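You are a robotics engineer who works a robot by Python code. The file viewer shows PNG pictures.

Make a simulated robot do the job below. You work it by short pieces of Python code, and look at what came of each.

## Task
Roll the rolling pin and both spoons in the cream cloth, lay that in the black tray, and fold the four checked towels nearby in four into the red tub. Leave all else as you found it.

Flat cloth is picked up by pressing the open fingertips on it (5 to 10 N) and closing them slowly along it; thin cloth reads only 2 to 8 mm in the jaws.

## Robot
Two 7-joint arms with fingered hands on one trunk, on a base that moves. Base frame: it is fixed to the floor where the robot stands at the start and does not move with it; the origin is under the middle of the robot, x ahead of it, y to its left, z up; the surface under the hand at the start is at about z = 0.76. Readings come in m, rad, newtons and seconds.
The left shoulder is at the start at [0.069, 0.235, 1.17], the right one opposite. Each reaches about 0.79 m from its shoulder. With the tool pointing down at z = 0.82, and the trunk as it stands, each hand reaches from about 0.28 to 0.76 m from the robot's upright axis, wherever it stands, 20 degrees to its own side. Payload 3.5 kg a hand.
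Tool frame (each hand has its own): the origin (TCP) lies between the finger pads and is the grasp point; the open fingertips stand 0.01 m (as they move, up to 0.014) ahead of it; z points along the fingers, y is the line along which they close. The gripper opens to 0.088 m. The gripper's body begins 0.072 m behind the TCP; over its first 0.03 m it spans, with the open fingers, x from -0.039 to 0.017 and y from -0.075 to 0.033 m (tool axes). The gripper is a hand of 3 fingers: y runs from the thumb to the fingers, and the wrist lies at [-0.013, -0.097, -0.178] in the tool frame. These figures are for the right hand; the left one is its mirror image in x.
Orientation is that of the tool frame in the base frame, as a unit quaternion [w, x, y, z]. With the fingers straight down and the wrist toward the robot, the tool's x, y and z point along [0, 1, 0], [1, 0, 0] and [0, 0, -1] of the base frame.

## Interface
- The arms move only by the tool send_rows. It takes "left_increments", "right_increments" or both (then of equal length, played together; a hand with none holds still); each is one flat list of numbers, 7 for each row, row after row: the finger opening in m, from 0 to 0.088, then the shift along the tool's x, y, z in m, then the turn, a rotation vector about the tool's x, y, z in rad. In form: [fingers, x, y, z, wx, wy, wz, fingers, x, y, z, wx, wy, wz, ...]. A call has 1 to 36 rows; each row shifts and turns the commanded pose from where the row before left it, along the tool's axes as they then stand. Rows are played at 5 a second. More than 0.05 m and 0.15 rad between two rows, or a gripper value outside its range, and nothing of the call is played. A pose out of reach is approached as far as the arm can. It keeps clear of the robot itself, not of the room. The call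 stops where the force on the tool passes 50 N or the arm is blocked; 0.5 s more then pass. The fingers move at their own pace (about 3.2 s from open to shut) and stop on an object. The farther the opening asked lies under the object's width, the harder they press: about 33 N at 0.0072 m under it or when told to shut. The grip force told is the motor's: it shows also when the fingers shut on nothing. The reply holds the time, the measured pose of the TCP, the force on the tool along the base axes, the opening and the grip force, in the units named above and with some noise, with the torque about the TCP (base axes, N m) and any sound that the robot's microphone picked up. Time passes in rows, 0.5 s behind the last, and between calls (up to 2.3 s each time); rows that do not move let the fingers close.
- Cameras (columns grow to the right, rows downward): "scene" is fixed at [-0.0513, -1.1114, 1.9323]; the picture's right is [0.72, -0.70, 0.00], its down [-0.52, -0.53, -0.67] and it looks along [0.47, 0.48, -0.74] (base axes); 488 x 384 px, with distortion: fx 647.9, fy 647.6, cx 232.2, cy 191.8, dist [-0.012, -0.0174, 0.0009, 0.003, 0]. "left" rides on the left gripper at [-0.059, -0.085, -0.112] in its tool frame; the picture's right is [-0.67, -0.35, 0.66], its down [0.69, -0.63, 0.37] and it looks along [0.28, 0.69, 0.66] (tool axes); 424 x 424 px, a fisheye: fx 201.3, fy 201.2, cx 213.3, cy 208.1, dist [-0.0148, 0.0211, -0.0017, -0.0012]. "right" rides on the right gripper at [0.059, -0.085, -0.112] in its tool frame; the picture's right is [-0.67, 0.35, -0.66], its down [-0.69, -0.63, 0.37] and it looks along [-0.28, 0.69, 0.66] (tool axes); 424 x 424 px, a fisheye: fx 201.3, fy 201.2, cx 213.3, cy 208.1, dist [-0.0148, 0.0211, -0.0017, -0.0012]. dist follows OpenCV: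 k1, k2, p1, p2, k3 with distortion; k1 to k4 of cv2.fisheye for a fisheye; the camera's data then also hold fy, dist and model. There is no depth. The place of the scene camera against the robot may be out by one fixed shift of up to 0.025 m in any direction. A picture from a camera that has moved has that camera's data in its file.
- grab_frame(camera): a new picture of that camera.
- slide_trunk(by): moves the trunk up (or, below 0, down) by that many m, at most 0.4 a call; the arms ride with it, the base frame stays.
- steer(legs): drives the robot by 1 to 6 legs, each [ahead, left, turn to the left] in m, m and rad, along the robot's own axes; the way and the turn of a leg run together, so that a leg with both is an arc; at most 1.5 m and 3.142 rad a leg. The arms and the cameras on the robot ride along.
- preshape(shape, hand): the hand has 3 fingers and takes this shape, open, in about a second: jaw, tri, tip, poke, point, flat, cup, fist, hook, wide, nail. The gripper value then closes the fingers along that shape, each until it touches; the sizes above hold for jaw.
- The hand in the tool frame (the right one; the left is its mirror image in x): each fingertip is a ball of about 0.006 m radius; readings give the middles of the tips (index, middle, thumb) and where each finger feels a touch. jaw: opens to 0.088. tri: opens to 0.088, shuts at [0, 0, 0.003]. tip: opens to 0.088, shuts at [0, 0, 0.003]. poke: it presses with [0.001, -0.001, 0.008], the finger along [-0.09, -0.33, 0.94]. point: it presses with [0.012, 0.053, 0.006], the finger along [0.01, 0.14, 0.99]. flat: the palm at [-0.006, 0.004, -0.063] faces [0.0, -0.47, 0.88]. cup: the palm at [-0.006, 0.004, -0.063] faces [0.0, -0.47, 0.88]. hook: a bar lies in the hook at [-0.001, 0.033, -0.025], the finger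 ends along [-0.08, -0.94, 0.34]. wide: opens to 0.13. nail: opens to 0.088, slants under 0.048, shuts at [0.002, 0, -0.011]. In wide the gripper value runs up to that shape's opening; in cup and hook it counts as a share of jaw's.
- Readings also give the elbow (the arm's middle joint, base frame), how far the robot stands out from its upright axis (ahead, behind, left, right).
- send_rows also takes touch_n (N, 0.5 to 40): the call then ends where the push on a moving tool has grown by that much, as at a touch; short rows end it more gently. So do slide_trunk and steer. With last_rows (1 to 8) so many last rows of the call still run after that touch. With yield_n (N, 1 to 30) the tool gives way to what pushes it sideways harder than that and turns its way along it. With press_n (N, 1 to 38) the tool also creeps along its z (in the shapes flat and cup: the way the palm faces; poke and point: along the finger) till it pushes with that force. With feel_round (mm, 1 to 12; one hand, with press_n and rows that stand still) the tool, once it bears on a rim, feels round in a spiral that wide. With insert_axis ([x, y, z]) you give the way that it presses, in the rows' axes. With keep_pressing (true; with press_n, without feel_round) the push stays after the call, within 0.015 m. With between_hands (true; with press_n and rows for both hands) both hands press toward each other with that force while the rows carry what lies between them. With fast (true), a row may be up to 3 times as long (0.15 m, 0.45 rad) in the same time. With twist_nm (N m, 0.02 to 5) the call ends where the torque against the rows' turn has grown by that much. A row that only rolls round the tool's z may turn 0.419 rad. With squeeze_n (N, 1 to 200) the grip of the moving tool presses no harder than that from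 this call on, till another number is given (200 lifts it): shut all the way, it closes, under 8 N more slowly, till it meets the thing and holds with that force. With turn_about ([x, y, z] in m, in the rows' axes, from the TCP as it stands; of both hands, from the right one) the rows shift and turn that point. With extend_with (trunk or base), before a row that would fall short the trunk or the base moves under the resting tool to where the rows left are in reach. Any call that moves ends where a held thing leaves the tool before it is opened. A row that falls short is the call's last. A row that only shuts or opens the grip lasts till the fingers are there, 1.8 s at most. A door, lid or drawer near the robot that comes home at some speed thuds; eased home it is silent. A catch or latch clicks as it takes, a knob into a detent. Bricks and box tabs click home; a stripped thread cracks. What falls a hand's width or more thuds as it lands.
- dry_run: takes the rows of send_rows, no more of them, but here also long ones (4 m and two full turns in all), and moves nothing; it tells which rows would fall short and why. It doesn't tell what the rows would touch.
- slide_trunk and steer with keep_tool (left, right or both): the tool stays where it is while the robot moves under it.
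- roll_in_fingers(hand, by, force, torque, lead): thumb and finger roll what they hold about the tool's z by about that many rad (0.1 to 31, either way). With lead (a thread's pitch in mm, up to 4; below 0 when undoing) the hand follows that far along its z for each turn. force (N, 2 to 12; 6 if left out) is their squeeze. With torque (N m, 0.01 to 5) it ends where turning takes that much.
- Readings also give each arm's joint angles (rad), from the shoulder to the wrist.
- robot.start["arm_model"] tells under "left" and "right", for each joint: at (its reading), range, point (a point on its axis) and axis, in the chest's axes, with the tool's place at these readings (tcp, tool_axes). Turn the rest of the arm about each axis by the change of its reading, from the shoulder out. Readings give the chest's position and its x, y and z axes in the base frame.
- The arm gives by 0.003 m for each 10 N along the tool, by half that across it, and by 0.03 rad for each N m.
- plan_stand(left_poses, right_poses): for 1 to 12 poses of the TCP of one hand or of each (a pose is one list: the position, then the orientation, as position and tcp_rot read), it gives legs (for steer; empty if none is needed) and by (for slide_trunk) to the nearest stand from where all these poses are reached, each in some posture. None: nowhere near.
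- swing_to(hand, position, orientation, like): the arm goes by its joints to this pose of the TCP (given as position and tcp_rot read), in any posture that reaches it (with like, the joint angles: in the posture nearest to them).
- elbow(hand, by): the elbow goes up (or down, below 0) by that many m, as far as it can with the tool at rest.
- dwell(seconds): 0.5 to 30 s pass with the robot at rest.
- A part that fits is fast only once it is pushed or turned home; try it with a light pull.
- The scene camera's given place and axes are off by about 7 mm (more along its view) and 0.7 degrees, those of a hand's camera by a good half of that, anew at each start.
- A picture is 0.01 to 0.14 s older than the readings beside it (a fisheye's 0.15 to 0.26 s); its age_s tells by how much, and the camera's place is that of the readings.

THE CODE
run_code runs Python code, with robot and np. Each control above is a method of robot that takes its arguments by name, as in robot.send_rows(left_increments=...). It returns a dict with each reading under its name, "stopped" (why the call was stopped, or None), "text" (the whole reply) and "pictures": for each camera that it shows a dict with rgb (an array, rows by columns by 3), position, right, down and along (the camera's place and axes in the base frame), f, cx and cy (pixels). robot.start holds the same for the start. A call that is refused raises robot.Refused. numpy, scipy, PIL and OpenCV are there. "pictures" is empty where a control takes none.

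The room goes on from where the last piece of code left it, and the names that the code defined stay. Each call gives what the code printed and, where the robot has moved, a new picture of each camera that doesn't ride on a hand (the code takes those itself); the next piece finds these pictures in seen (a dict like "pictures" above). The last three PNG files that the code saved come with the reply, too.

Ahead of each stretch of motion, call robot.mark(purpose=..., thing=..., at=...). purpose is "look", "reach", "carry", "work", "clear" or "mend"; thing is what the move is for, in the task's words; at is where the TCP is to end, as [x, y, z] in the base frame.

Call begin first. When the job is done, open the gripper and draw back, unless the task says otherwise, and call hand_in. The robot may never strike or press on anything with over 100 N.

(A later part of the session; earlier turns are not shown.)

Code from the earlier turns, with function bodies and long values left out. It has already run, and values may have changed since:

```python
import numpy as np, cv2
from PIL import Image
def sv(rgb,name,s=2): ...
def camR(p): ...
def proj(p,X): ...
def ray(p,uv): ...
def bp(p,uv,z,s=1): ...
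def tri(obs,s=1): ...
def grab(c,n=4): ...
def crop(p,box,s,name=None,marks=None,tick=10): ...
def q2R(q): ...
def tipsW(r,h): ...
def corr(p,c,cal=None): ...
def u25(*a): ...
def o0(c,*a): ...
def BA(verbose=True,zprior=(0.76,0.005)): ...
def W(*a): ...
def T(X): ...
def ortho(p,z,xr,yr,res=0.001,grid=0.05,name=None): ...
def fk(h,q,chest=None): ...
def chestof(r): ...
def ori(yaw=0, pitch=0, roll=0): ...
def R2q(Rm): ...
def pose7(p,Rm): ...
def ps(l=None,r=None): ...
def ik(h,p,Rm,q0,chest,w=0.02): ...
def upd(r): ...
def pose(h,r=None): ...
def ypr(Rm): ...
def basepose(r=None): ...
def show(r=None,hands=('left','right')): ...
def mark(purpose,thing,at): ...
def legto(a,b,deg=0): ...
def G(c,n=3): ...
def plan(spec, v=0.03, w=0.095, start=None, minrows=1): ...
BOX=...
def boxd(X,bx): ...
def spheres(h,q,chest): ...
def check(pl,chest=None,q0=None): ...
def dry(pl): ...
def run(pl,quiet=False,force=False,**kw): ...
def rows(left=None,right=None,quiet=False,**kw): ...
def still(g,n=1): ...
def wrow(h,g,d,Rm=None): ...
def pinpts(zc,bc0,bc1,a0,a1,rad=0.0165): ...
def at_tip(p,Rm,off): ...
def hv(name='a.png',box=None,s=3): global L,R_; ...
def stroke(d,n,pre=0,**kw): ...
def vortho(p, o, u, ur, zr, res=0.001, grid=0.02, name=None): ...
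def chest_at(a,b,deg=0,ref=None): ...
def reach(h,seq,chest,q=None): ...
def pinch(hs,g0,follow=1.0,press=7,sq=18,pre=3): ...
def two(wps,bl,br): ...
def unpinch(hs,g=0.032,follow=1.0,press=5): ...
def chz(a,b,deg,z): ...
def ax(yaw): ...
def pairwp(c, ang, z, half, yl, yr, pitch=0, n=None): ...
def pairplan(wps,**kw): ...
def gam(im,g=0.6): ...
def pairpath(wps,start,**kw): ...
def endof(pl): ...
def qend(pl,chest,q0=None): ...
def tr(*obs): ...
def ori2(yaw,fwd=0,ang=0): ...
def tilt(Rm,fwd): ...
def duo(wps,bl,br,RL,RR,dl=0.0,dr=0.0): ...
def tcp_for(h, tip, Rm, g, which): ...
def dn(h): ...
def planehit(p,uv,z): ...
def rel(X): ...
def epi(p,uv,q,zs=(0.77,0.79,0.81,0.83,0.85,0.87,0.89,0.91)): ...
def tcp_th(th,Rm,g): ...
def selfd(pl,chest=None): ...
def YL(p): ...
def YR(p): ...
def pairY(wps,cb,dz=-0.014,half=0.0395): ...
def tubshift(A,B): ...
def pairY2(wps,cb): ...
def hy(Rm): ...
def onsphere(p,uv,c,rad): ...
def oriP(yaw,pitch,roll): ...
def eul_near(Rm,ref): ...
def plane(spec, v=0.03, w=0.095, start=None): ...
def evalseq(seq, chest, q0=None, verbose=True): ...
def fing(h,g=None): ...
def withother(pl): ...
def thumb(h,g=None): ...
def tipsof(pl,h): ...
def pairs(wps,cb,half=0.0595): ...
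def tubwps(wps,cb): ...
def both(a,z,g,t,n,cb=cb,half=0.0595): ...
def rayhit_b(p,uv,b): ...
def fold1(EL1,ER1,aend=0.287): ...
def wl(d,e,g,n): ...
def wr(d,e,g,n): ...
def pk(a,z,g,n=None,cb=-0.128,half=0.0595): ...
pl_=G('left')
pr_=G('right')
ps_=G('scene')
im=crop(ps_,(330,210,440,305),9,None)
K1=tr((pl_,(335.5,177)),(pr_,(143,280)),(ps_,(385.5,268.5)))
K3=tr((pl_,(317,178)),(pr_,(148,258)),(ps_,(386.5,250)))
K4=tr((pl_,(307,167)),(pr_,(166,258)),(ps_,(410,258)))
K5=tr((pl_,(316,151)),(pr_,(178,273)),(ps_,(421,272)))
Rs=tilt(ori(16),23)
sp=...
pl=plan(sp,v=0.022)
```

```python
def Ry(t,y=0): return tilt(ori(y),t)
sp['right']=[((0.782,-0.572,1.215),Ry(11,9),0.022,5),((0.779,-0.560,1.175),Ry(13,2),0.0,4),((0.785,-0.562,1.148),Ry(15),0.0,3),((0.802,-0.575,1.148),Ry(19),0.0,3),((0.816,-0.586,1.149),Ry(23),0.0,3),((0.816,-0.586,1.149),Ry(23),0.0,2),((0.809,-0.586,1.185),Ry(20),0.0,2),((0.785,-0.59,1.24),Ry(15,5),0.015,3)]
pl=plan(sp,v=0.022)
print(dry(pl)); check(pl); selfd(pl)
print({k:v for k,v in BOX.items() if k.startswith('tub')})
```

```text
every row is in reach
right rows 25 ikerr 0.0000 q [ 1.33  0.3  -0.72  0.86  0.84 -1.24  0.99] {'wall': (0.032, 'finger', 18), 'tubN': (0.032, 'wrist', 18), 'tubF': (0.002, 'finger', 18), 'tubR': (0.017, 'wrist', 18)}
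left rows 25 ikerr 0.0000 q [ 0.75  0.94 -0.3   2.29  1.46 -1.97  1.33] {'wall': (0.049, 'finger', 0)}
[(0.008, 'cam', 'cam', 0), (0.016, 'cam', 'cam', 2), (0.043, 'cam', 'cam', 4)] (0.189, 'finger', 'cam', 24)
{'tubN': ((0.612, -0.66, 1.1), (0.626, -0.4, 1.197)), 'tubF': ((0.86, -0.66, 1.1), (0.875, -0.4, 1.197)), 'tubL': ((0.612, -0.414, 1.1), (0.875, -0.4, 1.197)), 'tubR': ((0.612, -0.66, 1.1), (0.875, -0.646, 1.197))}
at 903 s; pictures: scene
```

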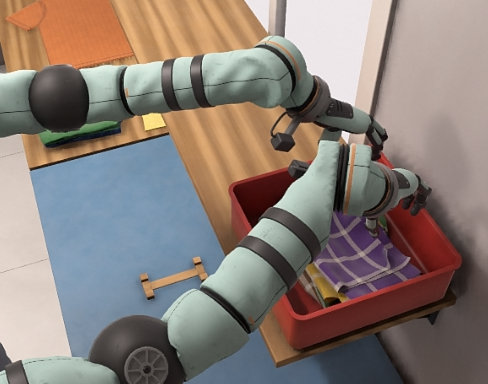

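```python
mark('work','purple checked towel',(0.816,-0.586,1.149))
r=run(pl)
pl_=G('left'); pr_=G('right'); ps_=G('scene')
crop(pl_,(100,60,424,384),2.8,'a.png')
crop(pr_,(0,100,324,424),2.8,'b.png')
crop(ps_,(220,120,488,384),3.4,'c.png')
```

```text
t=909.6 stopped: None base [ 0.082 -0.528 -0.365] chest [ 0.054 -0.529  1.376] trunk [-0.45, 0.005]
  right [ 0.7845 -0.5895  1.2395] ypr [ 5.3 15.  -1.4] gap 0.0167 gF 0.0 F [-0.6  1.1 -0.4] elb [ 0.406 -0.766  1.336] q [ 1.33  0.3  -0.72  0.88  0.85 -1.25  0.99]
  left [ 0.5296 -0.3295  1.2959] ypr [-16.3  14.1   4.2] gap 0.0794 gF 0.2 F [0.4 1.9 0.3] elb [ 0.294 -0.075  1.286] q [ 0.77  0.96 -0.31  2.29  1.48 -1.95  1.35]
  > left joints allow a turn about the tool's z of: [2.269, -0.873]
  > right joints allow a turn about the tool's z of: [0.698, -0.698]
at 910 s; pictures: scene, a.png, b.png, c.png
```

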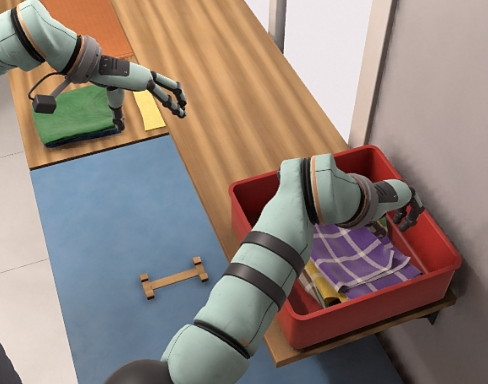

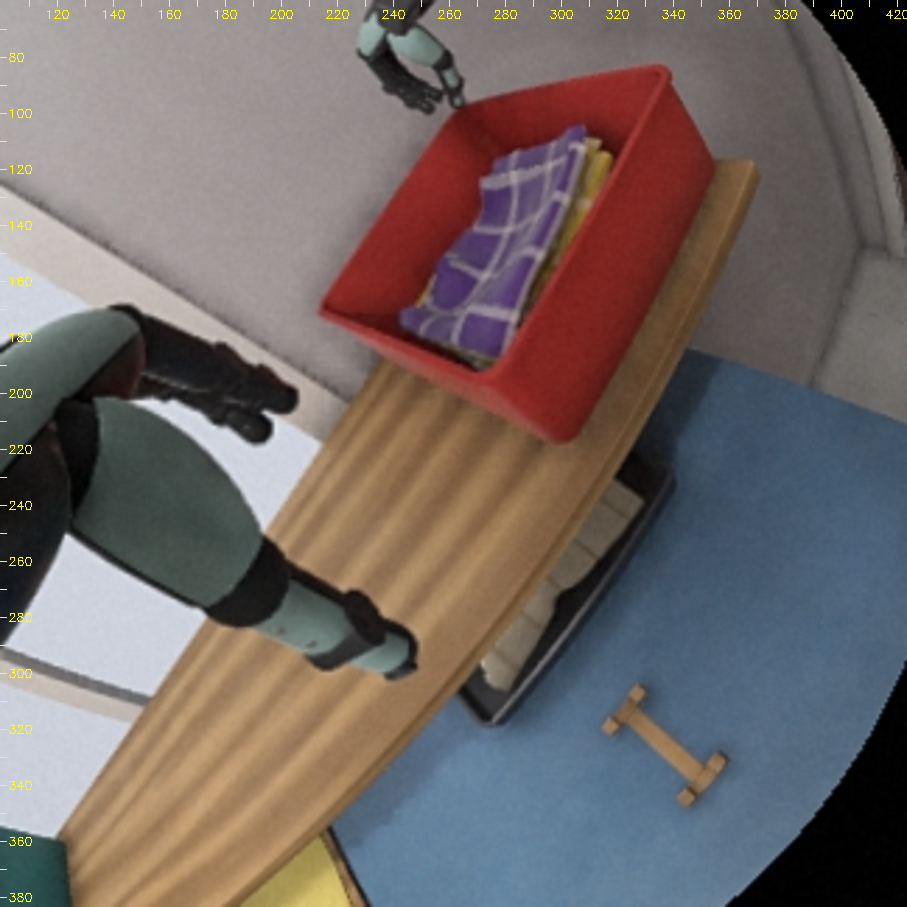

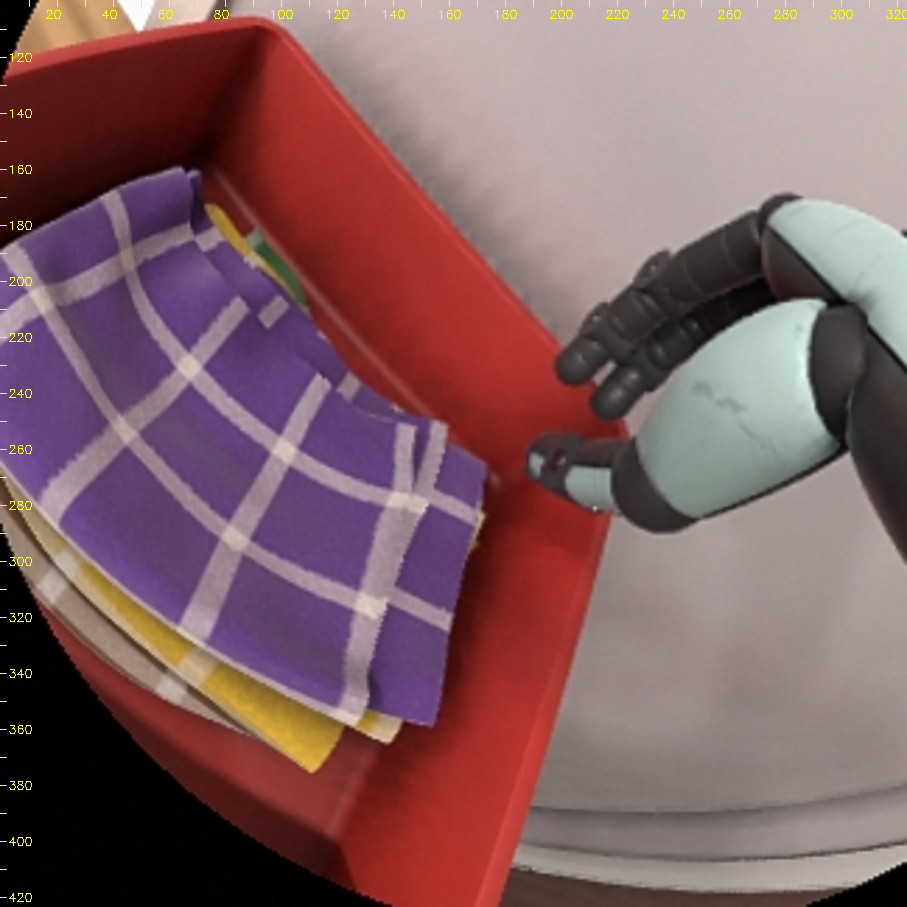

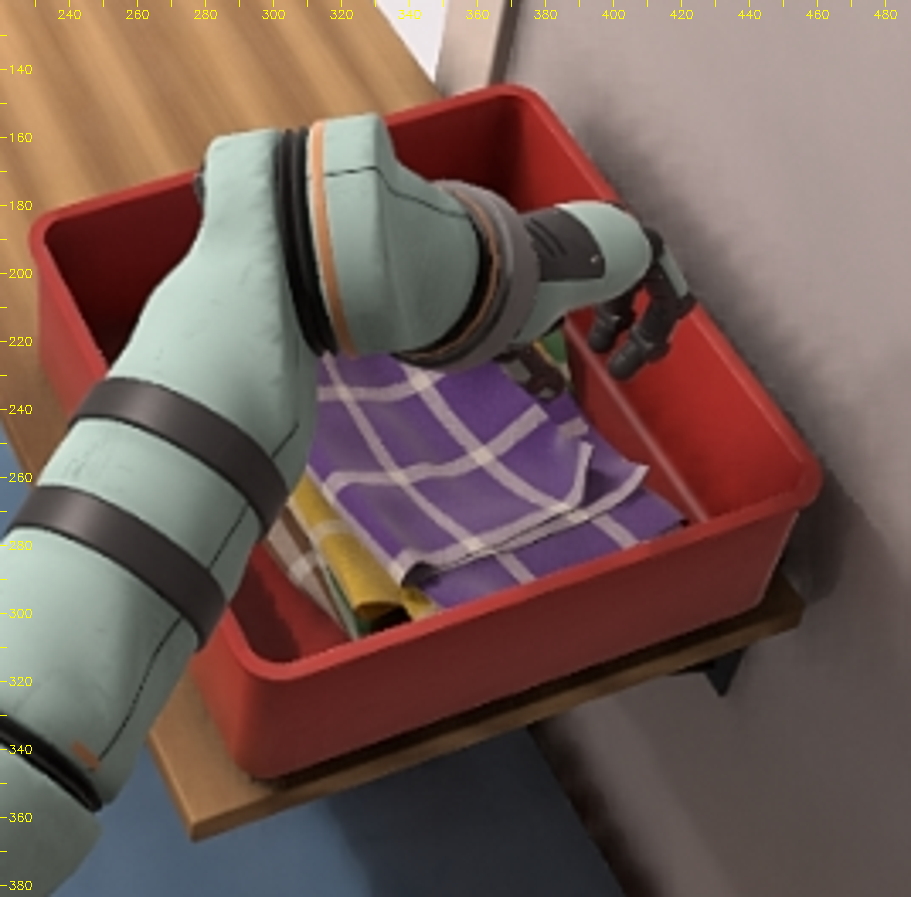

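```python
K3=tr((pr_,(147,251.5)),(ps_,(393.5,251)))
K4=tr((pr_,(159,251)),(ps_,(410,258)))
K5=tr((pr_,(173,265)),(ps_,(421,272)))
K1=tr((pr_,(145,279)),(ps_,(387,268)))
print(np.linalg.norm(K3-K5),np.linalg.norm((K3-K5)[:2]),np.linalg.norm(K4-K5))
im=crop(ps_,(330,210,440,305),9,None); Image.fromarray(np.clip((im/255.)**0.8*255,0,255).astype(np.uint8)).save('c.png')
```

```text
[ 0.8169 -0.5765  1.1511] [array([-0.7,  1.2]), array([ 0.7, -0.8])]
[ 0.8389 -0.5902  1.1412] [array([-0.7,  1.3]), array([ 0.8, -1. ])]
[ 0.842  -0.6164  1.1382] [array([-0.5,  0.9]), array([ 0.6, -0.7])]
[ 0.7969 -0.5948  1.1403] [array([-0.1,  0.1]), array([ 0.1, -0.1])]
0.048851797130273295 0.047122347676640586 0.02656602922417666
at 910 s; pictures: c.png
```

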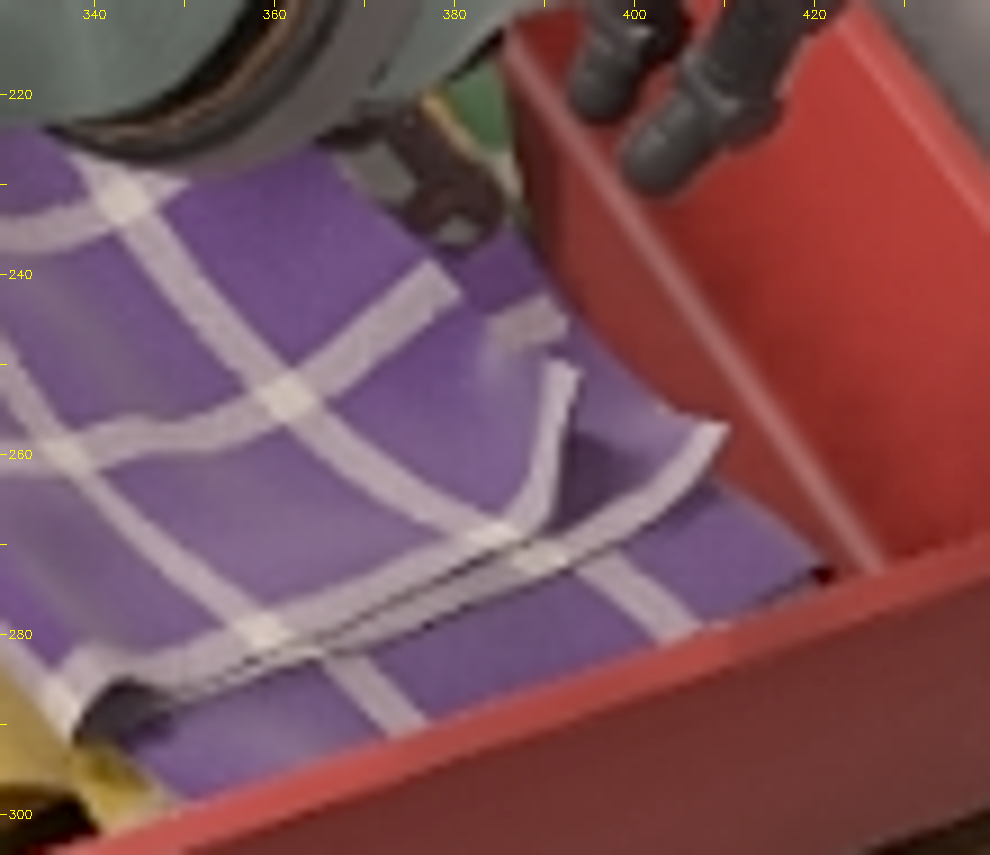

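```python
sp={'right':[((0.796,-0.574,1.18),Ry(18,-2),0.0,4),((0.801,-0.571,1.141),Ry(20,-6),0.0,3),((0.811,-0.584,1.139),Ry(23,-6),0.0,3),((0.816,-0.594,1.139),Ry(24,-6),0.0,2),((0.816,-0.594,1.139),Ry(24,-6),0.0,3),((0.81,-0.593,1.18),Ry(21,-4),0.0,2),((0.785,-0.59,1.24),Ry(15,3),0.015,3)]}
pl=plan(sp,v=0.022)
print(dry(pl)); check(pl)
mark('mend','purple checked towel',(0.816,-0.594,1.139))
r=run(pl)
pl_=G('left'); pr_=G('right'); ps_=G('scene')
crop(pr_,(0,100,324,424),2.8,'b.png')
im=crop(ps_,(290,190,440,320),6.5,None); Image.fromarray(np.clip((im/255.)**0.8*255,0,255).astype(np.uint8)).save('c.png')
```

```text
every row is in reach
right rows 20 ikerr 0.0000 q [ 1.34  0.3  -0.75  0.85  0.85 -1.24  1.04] {'wall': (0.033, 'finger', 12), 'tubN': (0.019, 'wrist', 15), 'tubF': (0.003, 'finger', 12), 'tubR': (0.008, 'wrist', 15)}
t=914.0 stopped: None base [ 0.082 -0.528 -0.365] chest [ 0.054 -0.529  1.375] trunk [-0.45, 0.005]
  right [ 0.7847 -0.5904  1.2399] ypr [ 3.1 15.1 -0.9] gap 0.0127 gF 0.0 F [ 2.1 -1.3 -0.4] elb [ 0.407 -0.767  1.339] q [ 1.34  0.31 -0.76  0.88  0.85 -1.26  1.06]
  > right joints allow a turn about the tool's z of: [0.698, -0.873]
at 914 s; pictures: scene, b.png, c.png
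```

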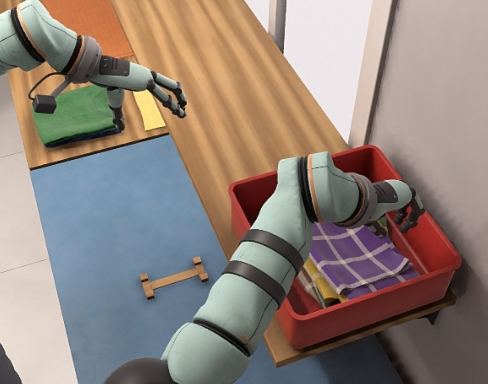

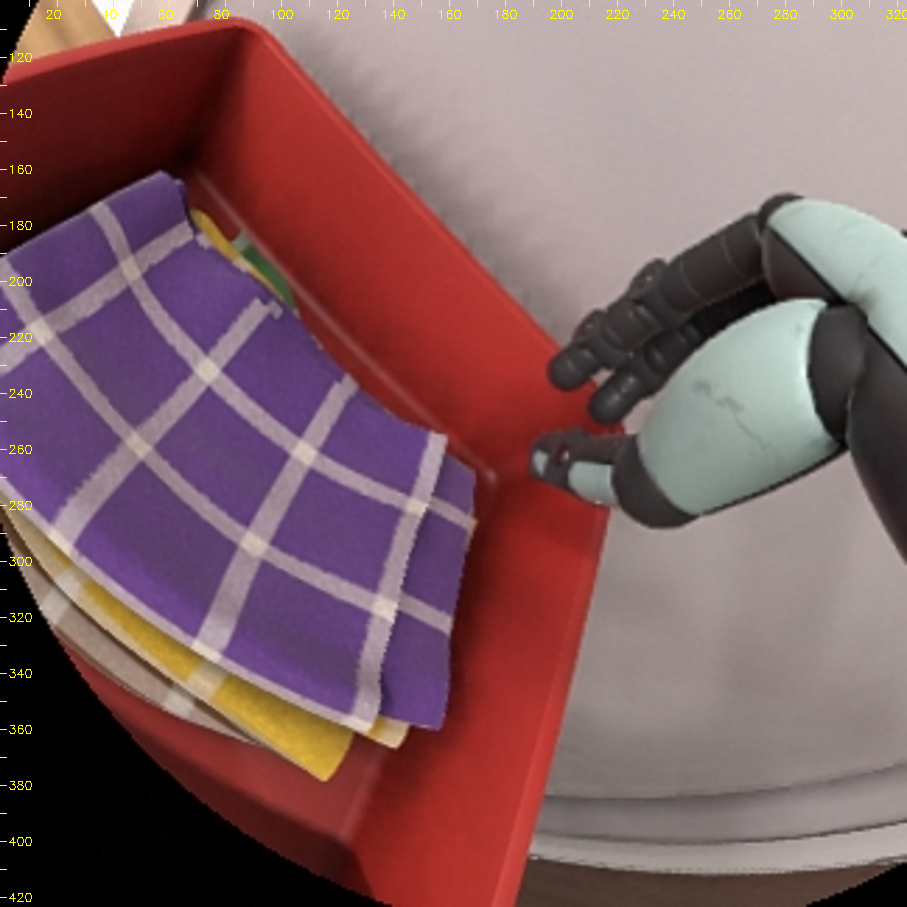

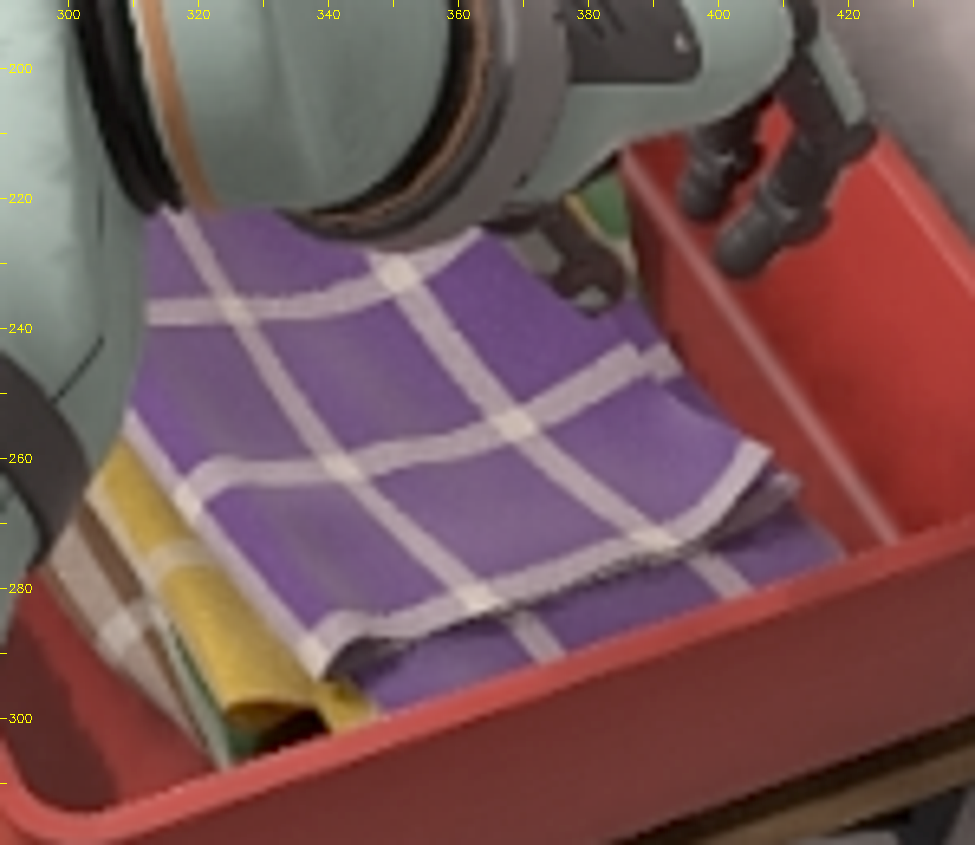

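```python
pl=plan({'right':[((0.70,-0.63,1.285),Ry(14,10),0.045),((0.53,-0.72,1.295),Ry(15,16),0.08)]},v=0.024)
print(dry(pl)); check(pl)
mark('clear','purple checked towel',(0.53,-0.72,1.295))
r=run(pl)
pl_=G('left',5); pr_=G('right',5); ps_=G('scene',5)
crop(pl_,(180,40,400,380),2.8,'a.png')
crop(pr_,(20,40,260,380),2.8,'b.png')
crop(ps_,(0,0,488,384),2,'c.png')
```

```text
every row is in reach
right rows 13 ikerr 0.0000 q [ 0.87  1.09 -0.49  2.28  1.42 -1.76  1.38] {}
t=917.7 stopped: None base [ 0.082 -0.528 -0.365] chest [ 0.053 -0.531  1.376] trunk [-0.45, 0.005]
  right [ 0.5306 -0.7196  1.2958] ypr [16.2 14.2 -4. ] gap 0.0807 gF 0.0 F [ 0.9  0.3 -1.8] elb [ 0.295 -0.995  1.32 ] q [ 0.87  1.05 -0.47  2.28  1.44 -1.82  1.4 ]
  > right joints allow a turn about the tool's z of: [0.873, -2.269]
at 918 s; pictures: scene, a.png, b.png, c.png
```

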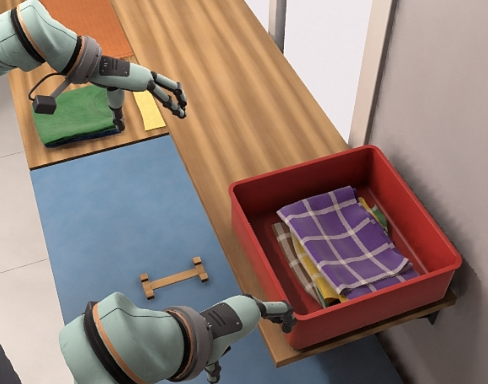

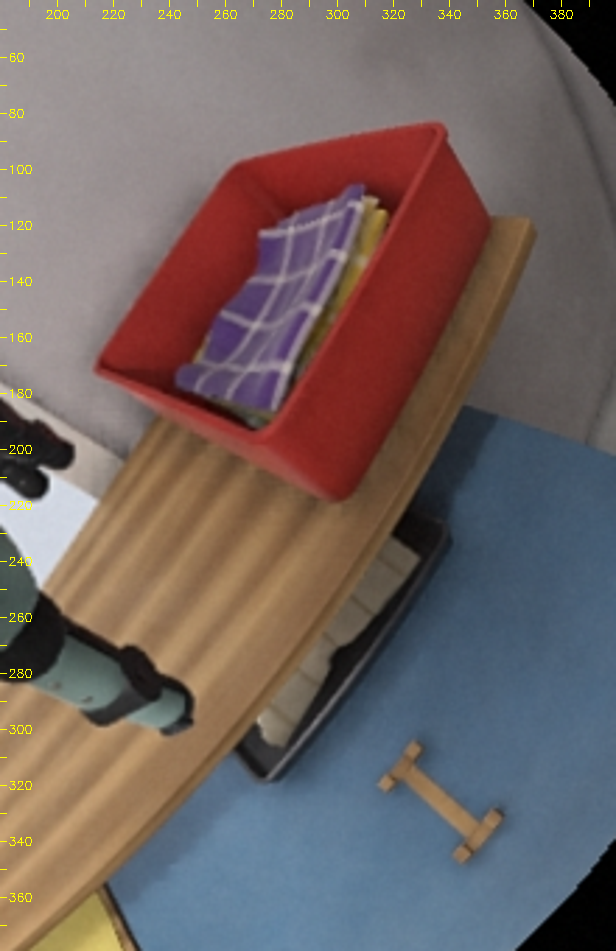

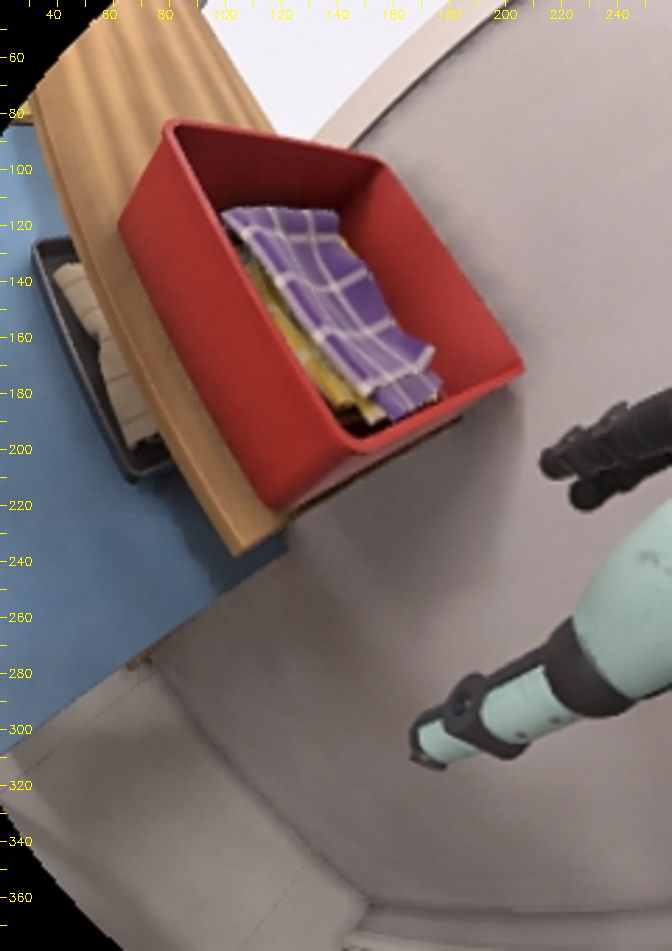

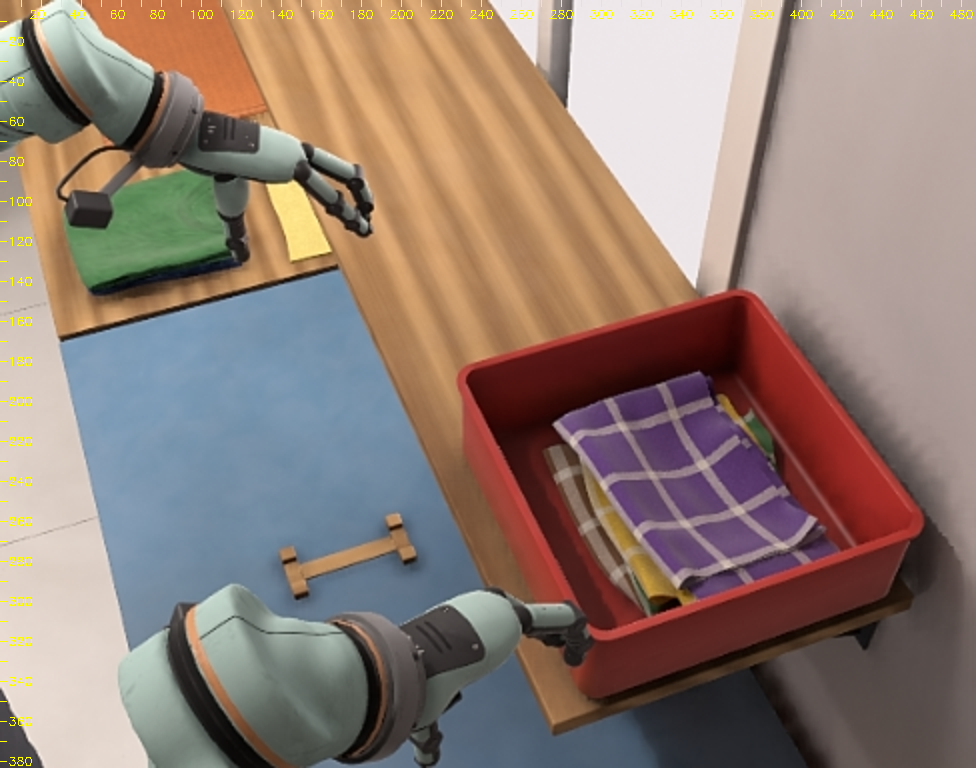

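```python
p0=robot.start['pictures']['scene']['rgb']; p1=robot.grab_frame(camera='scene')['pictures']['scene']['rgb']
Image.fromarray(np.hstack([p0,p1])).resize((1464,576),Image.BICUBIC).save('a.png')
bl=((p0.astype(float)+p1)/2).astype(np.uint8); Image.fromarray(bl).resize((976,768),Image.BICUBIC).save('b.png')
```

```text
at 918 s; pictures: a.png, b.png
```

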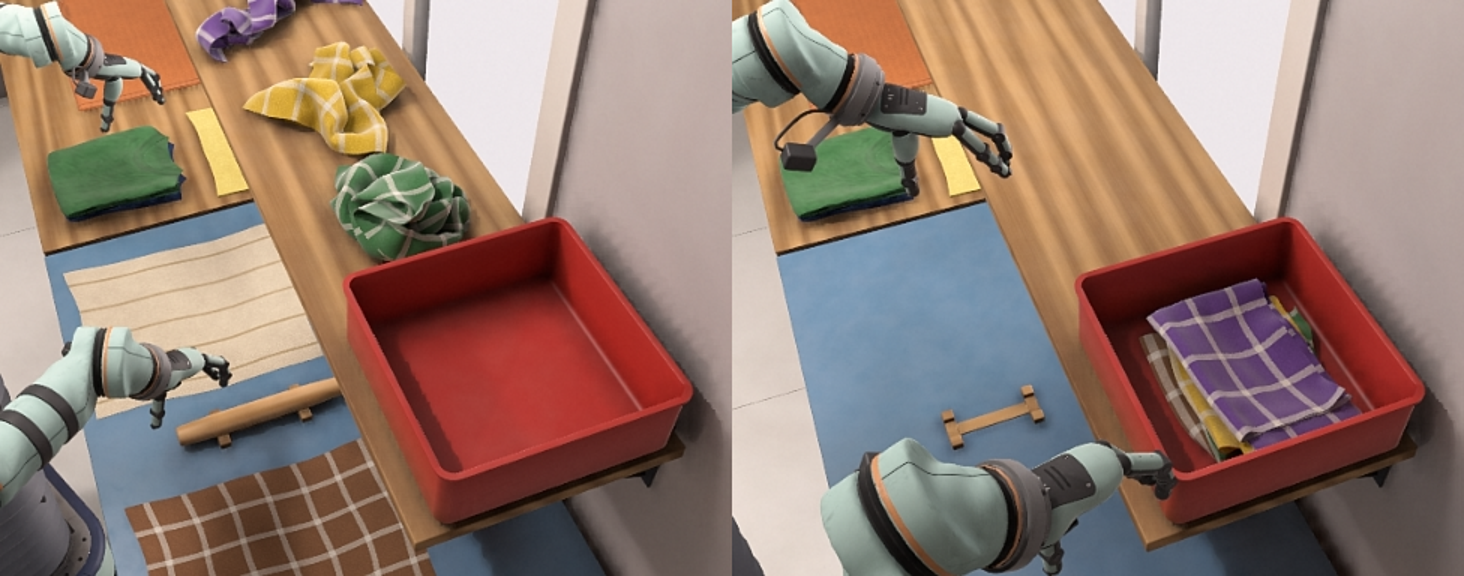

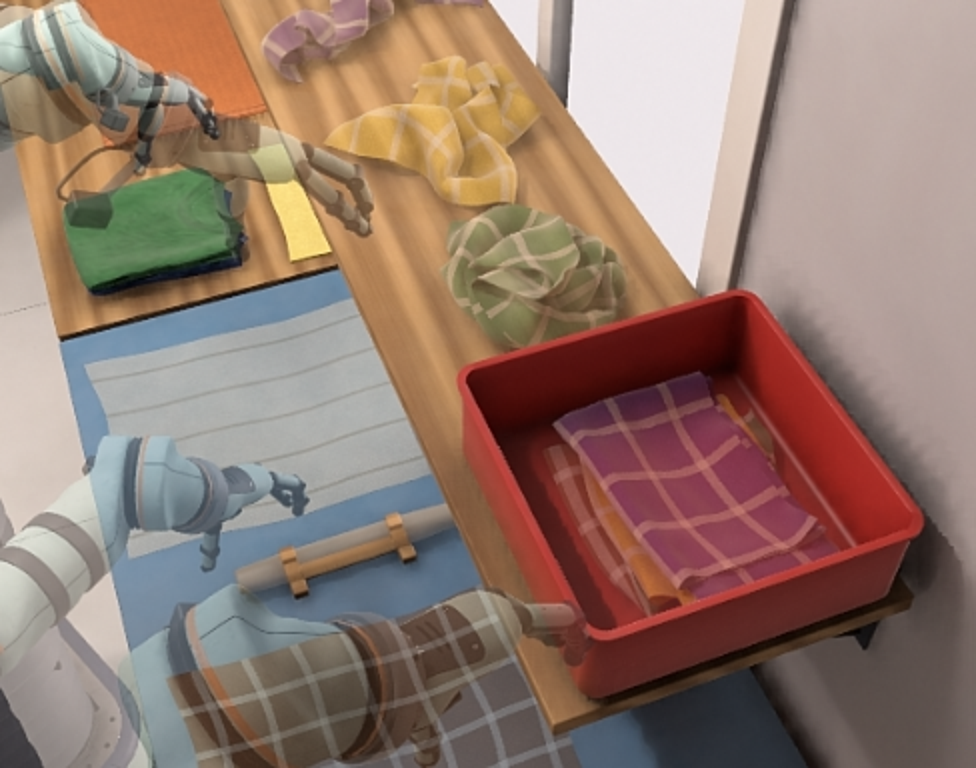

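Request:
hand_in()

```text
Handed in.
```

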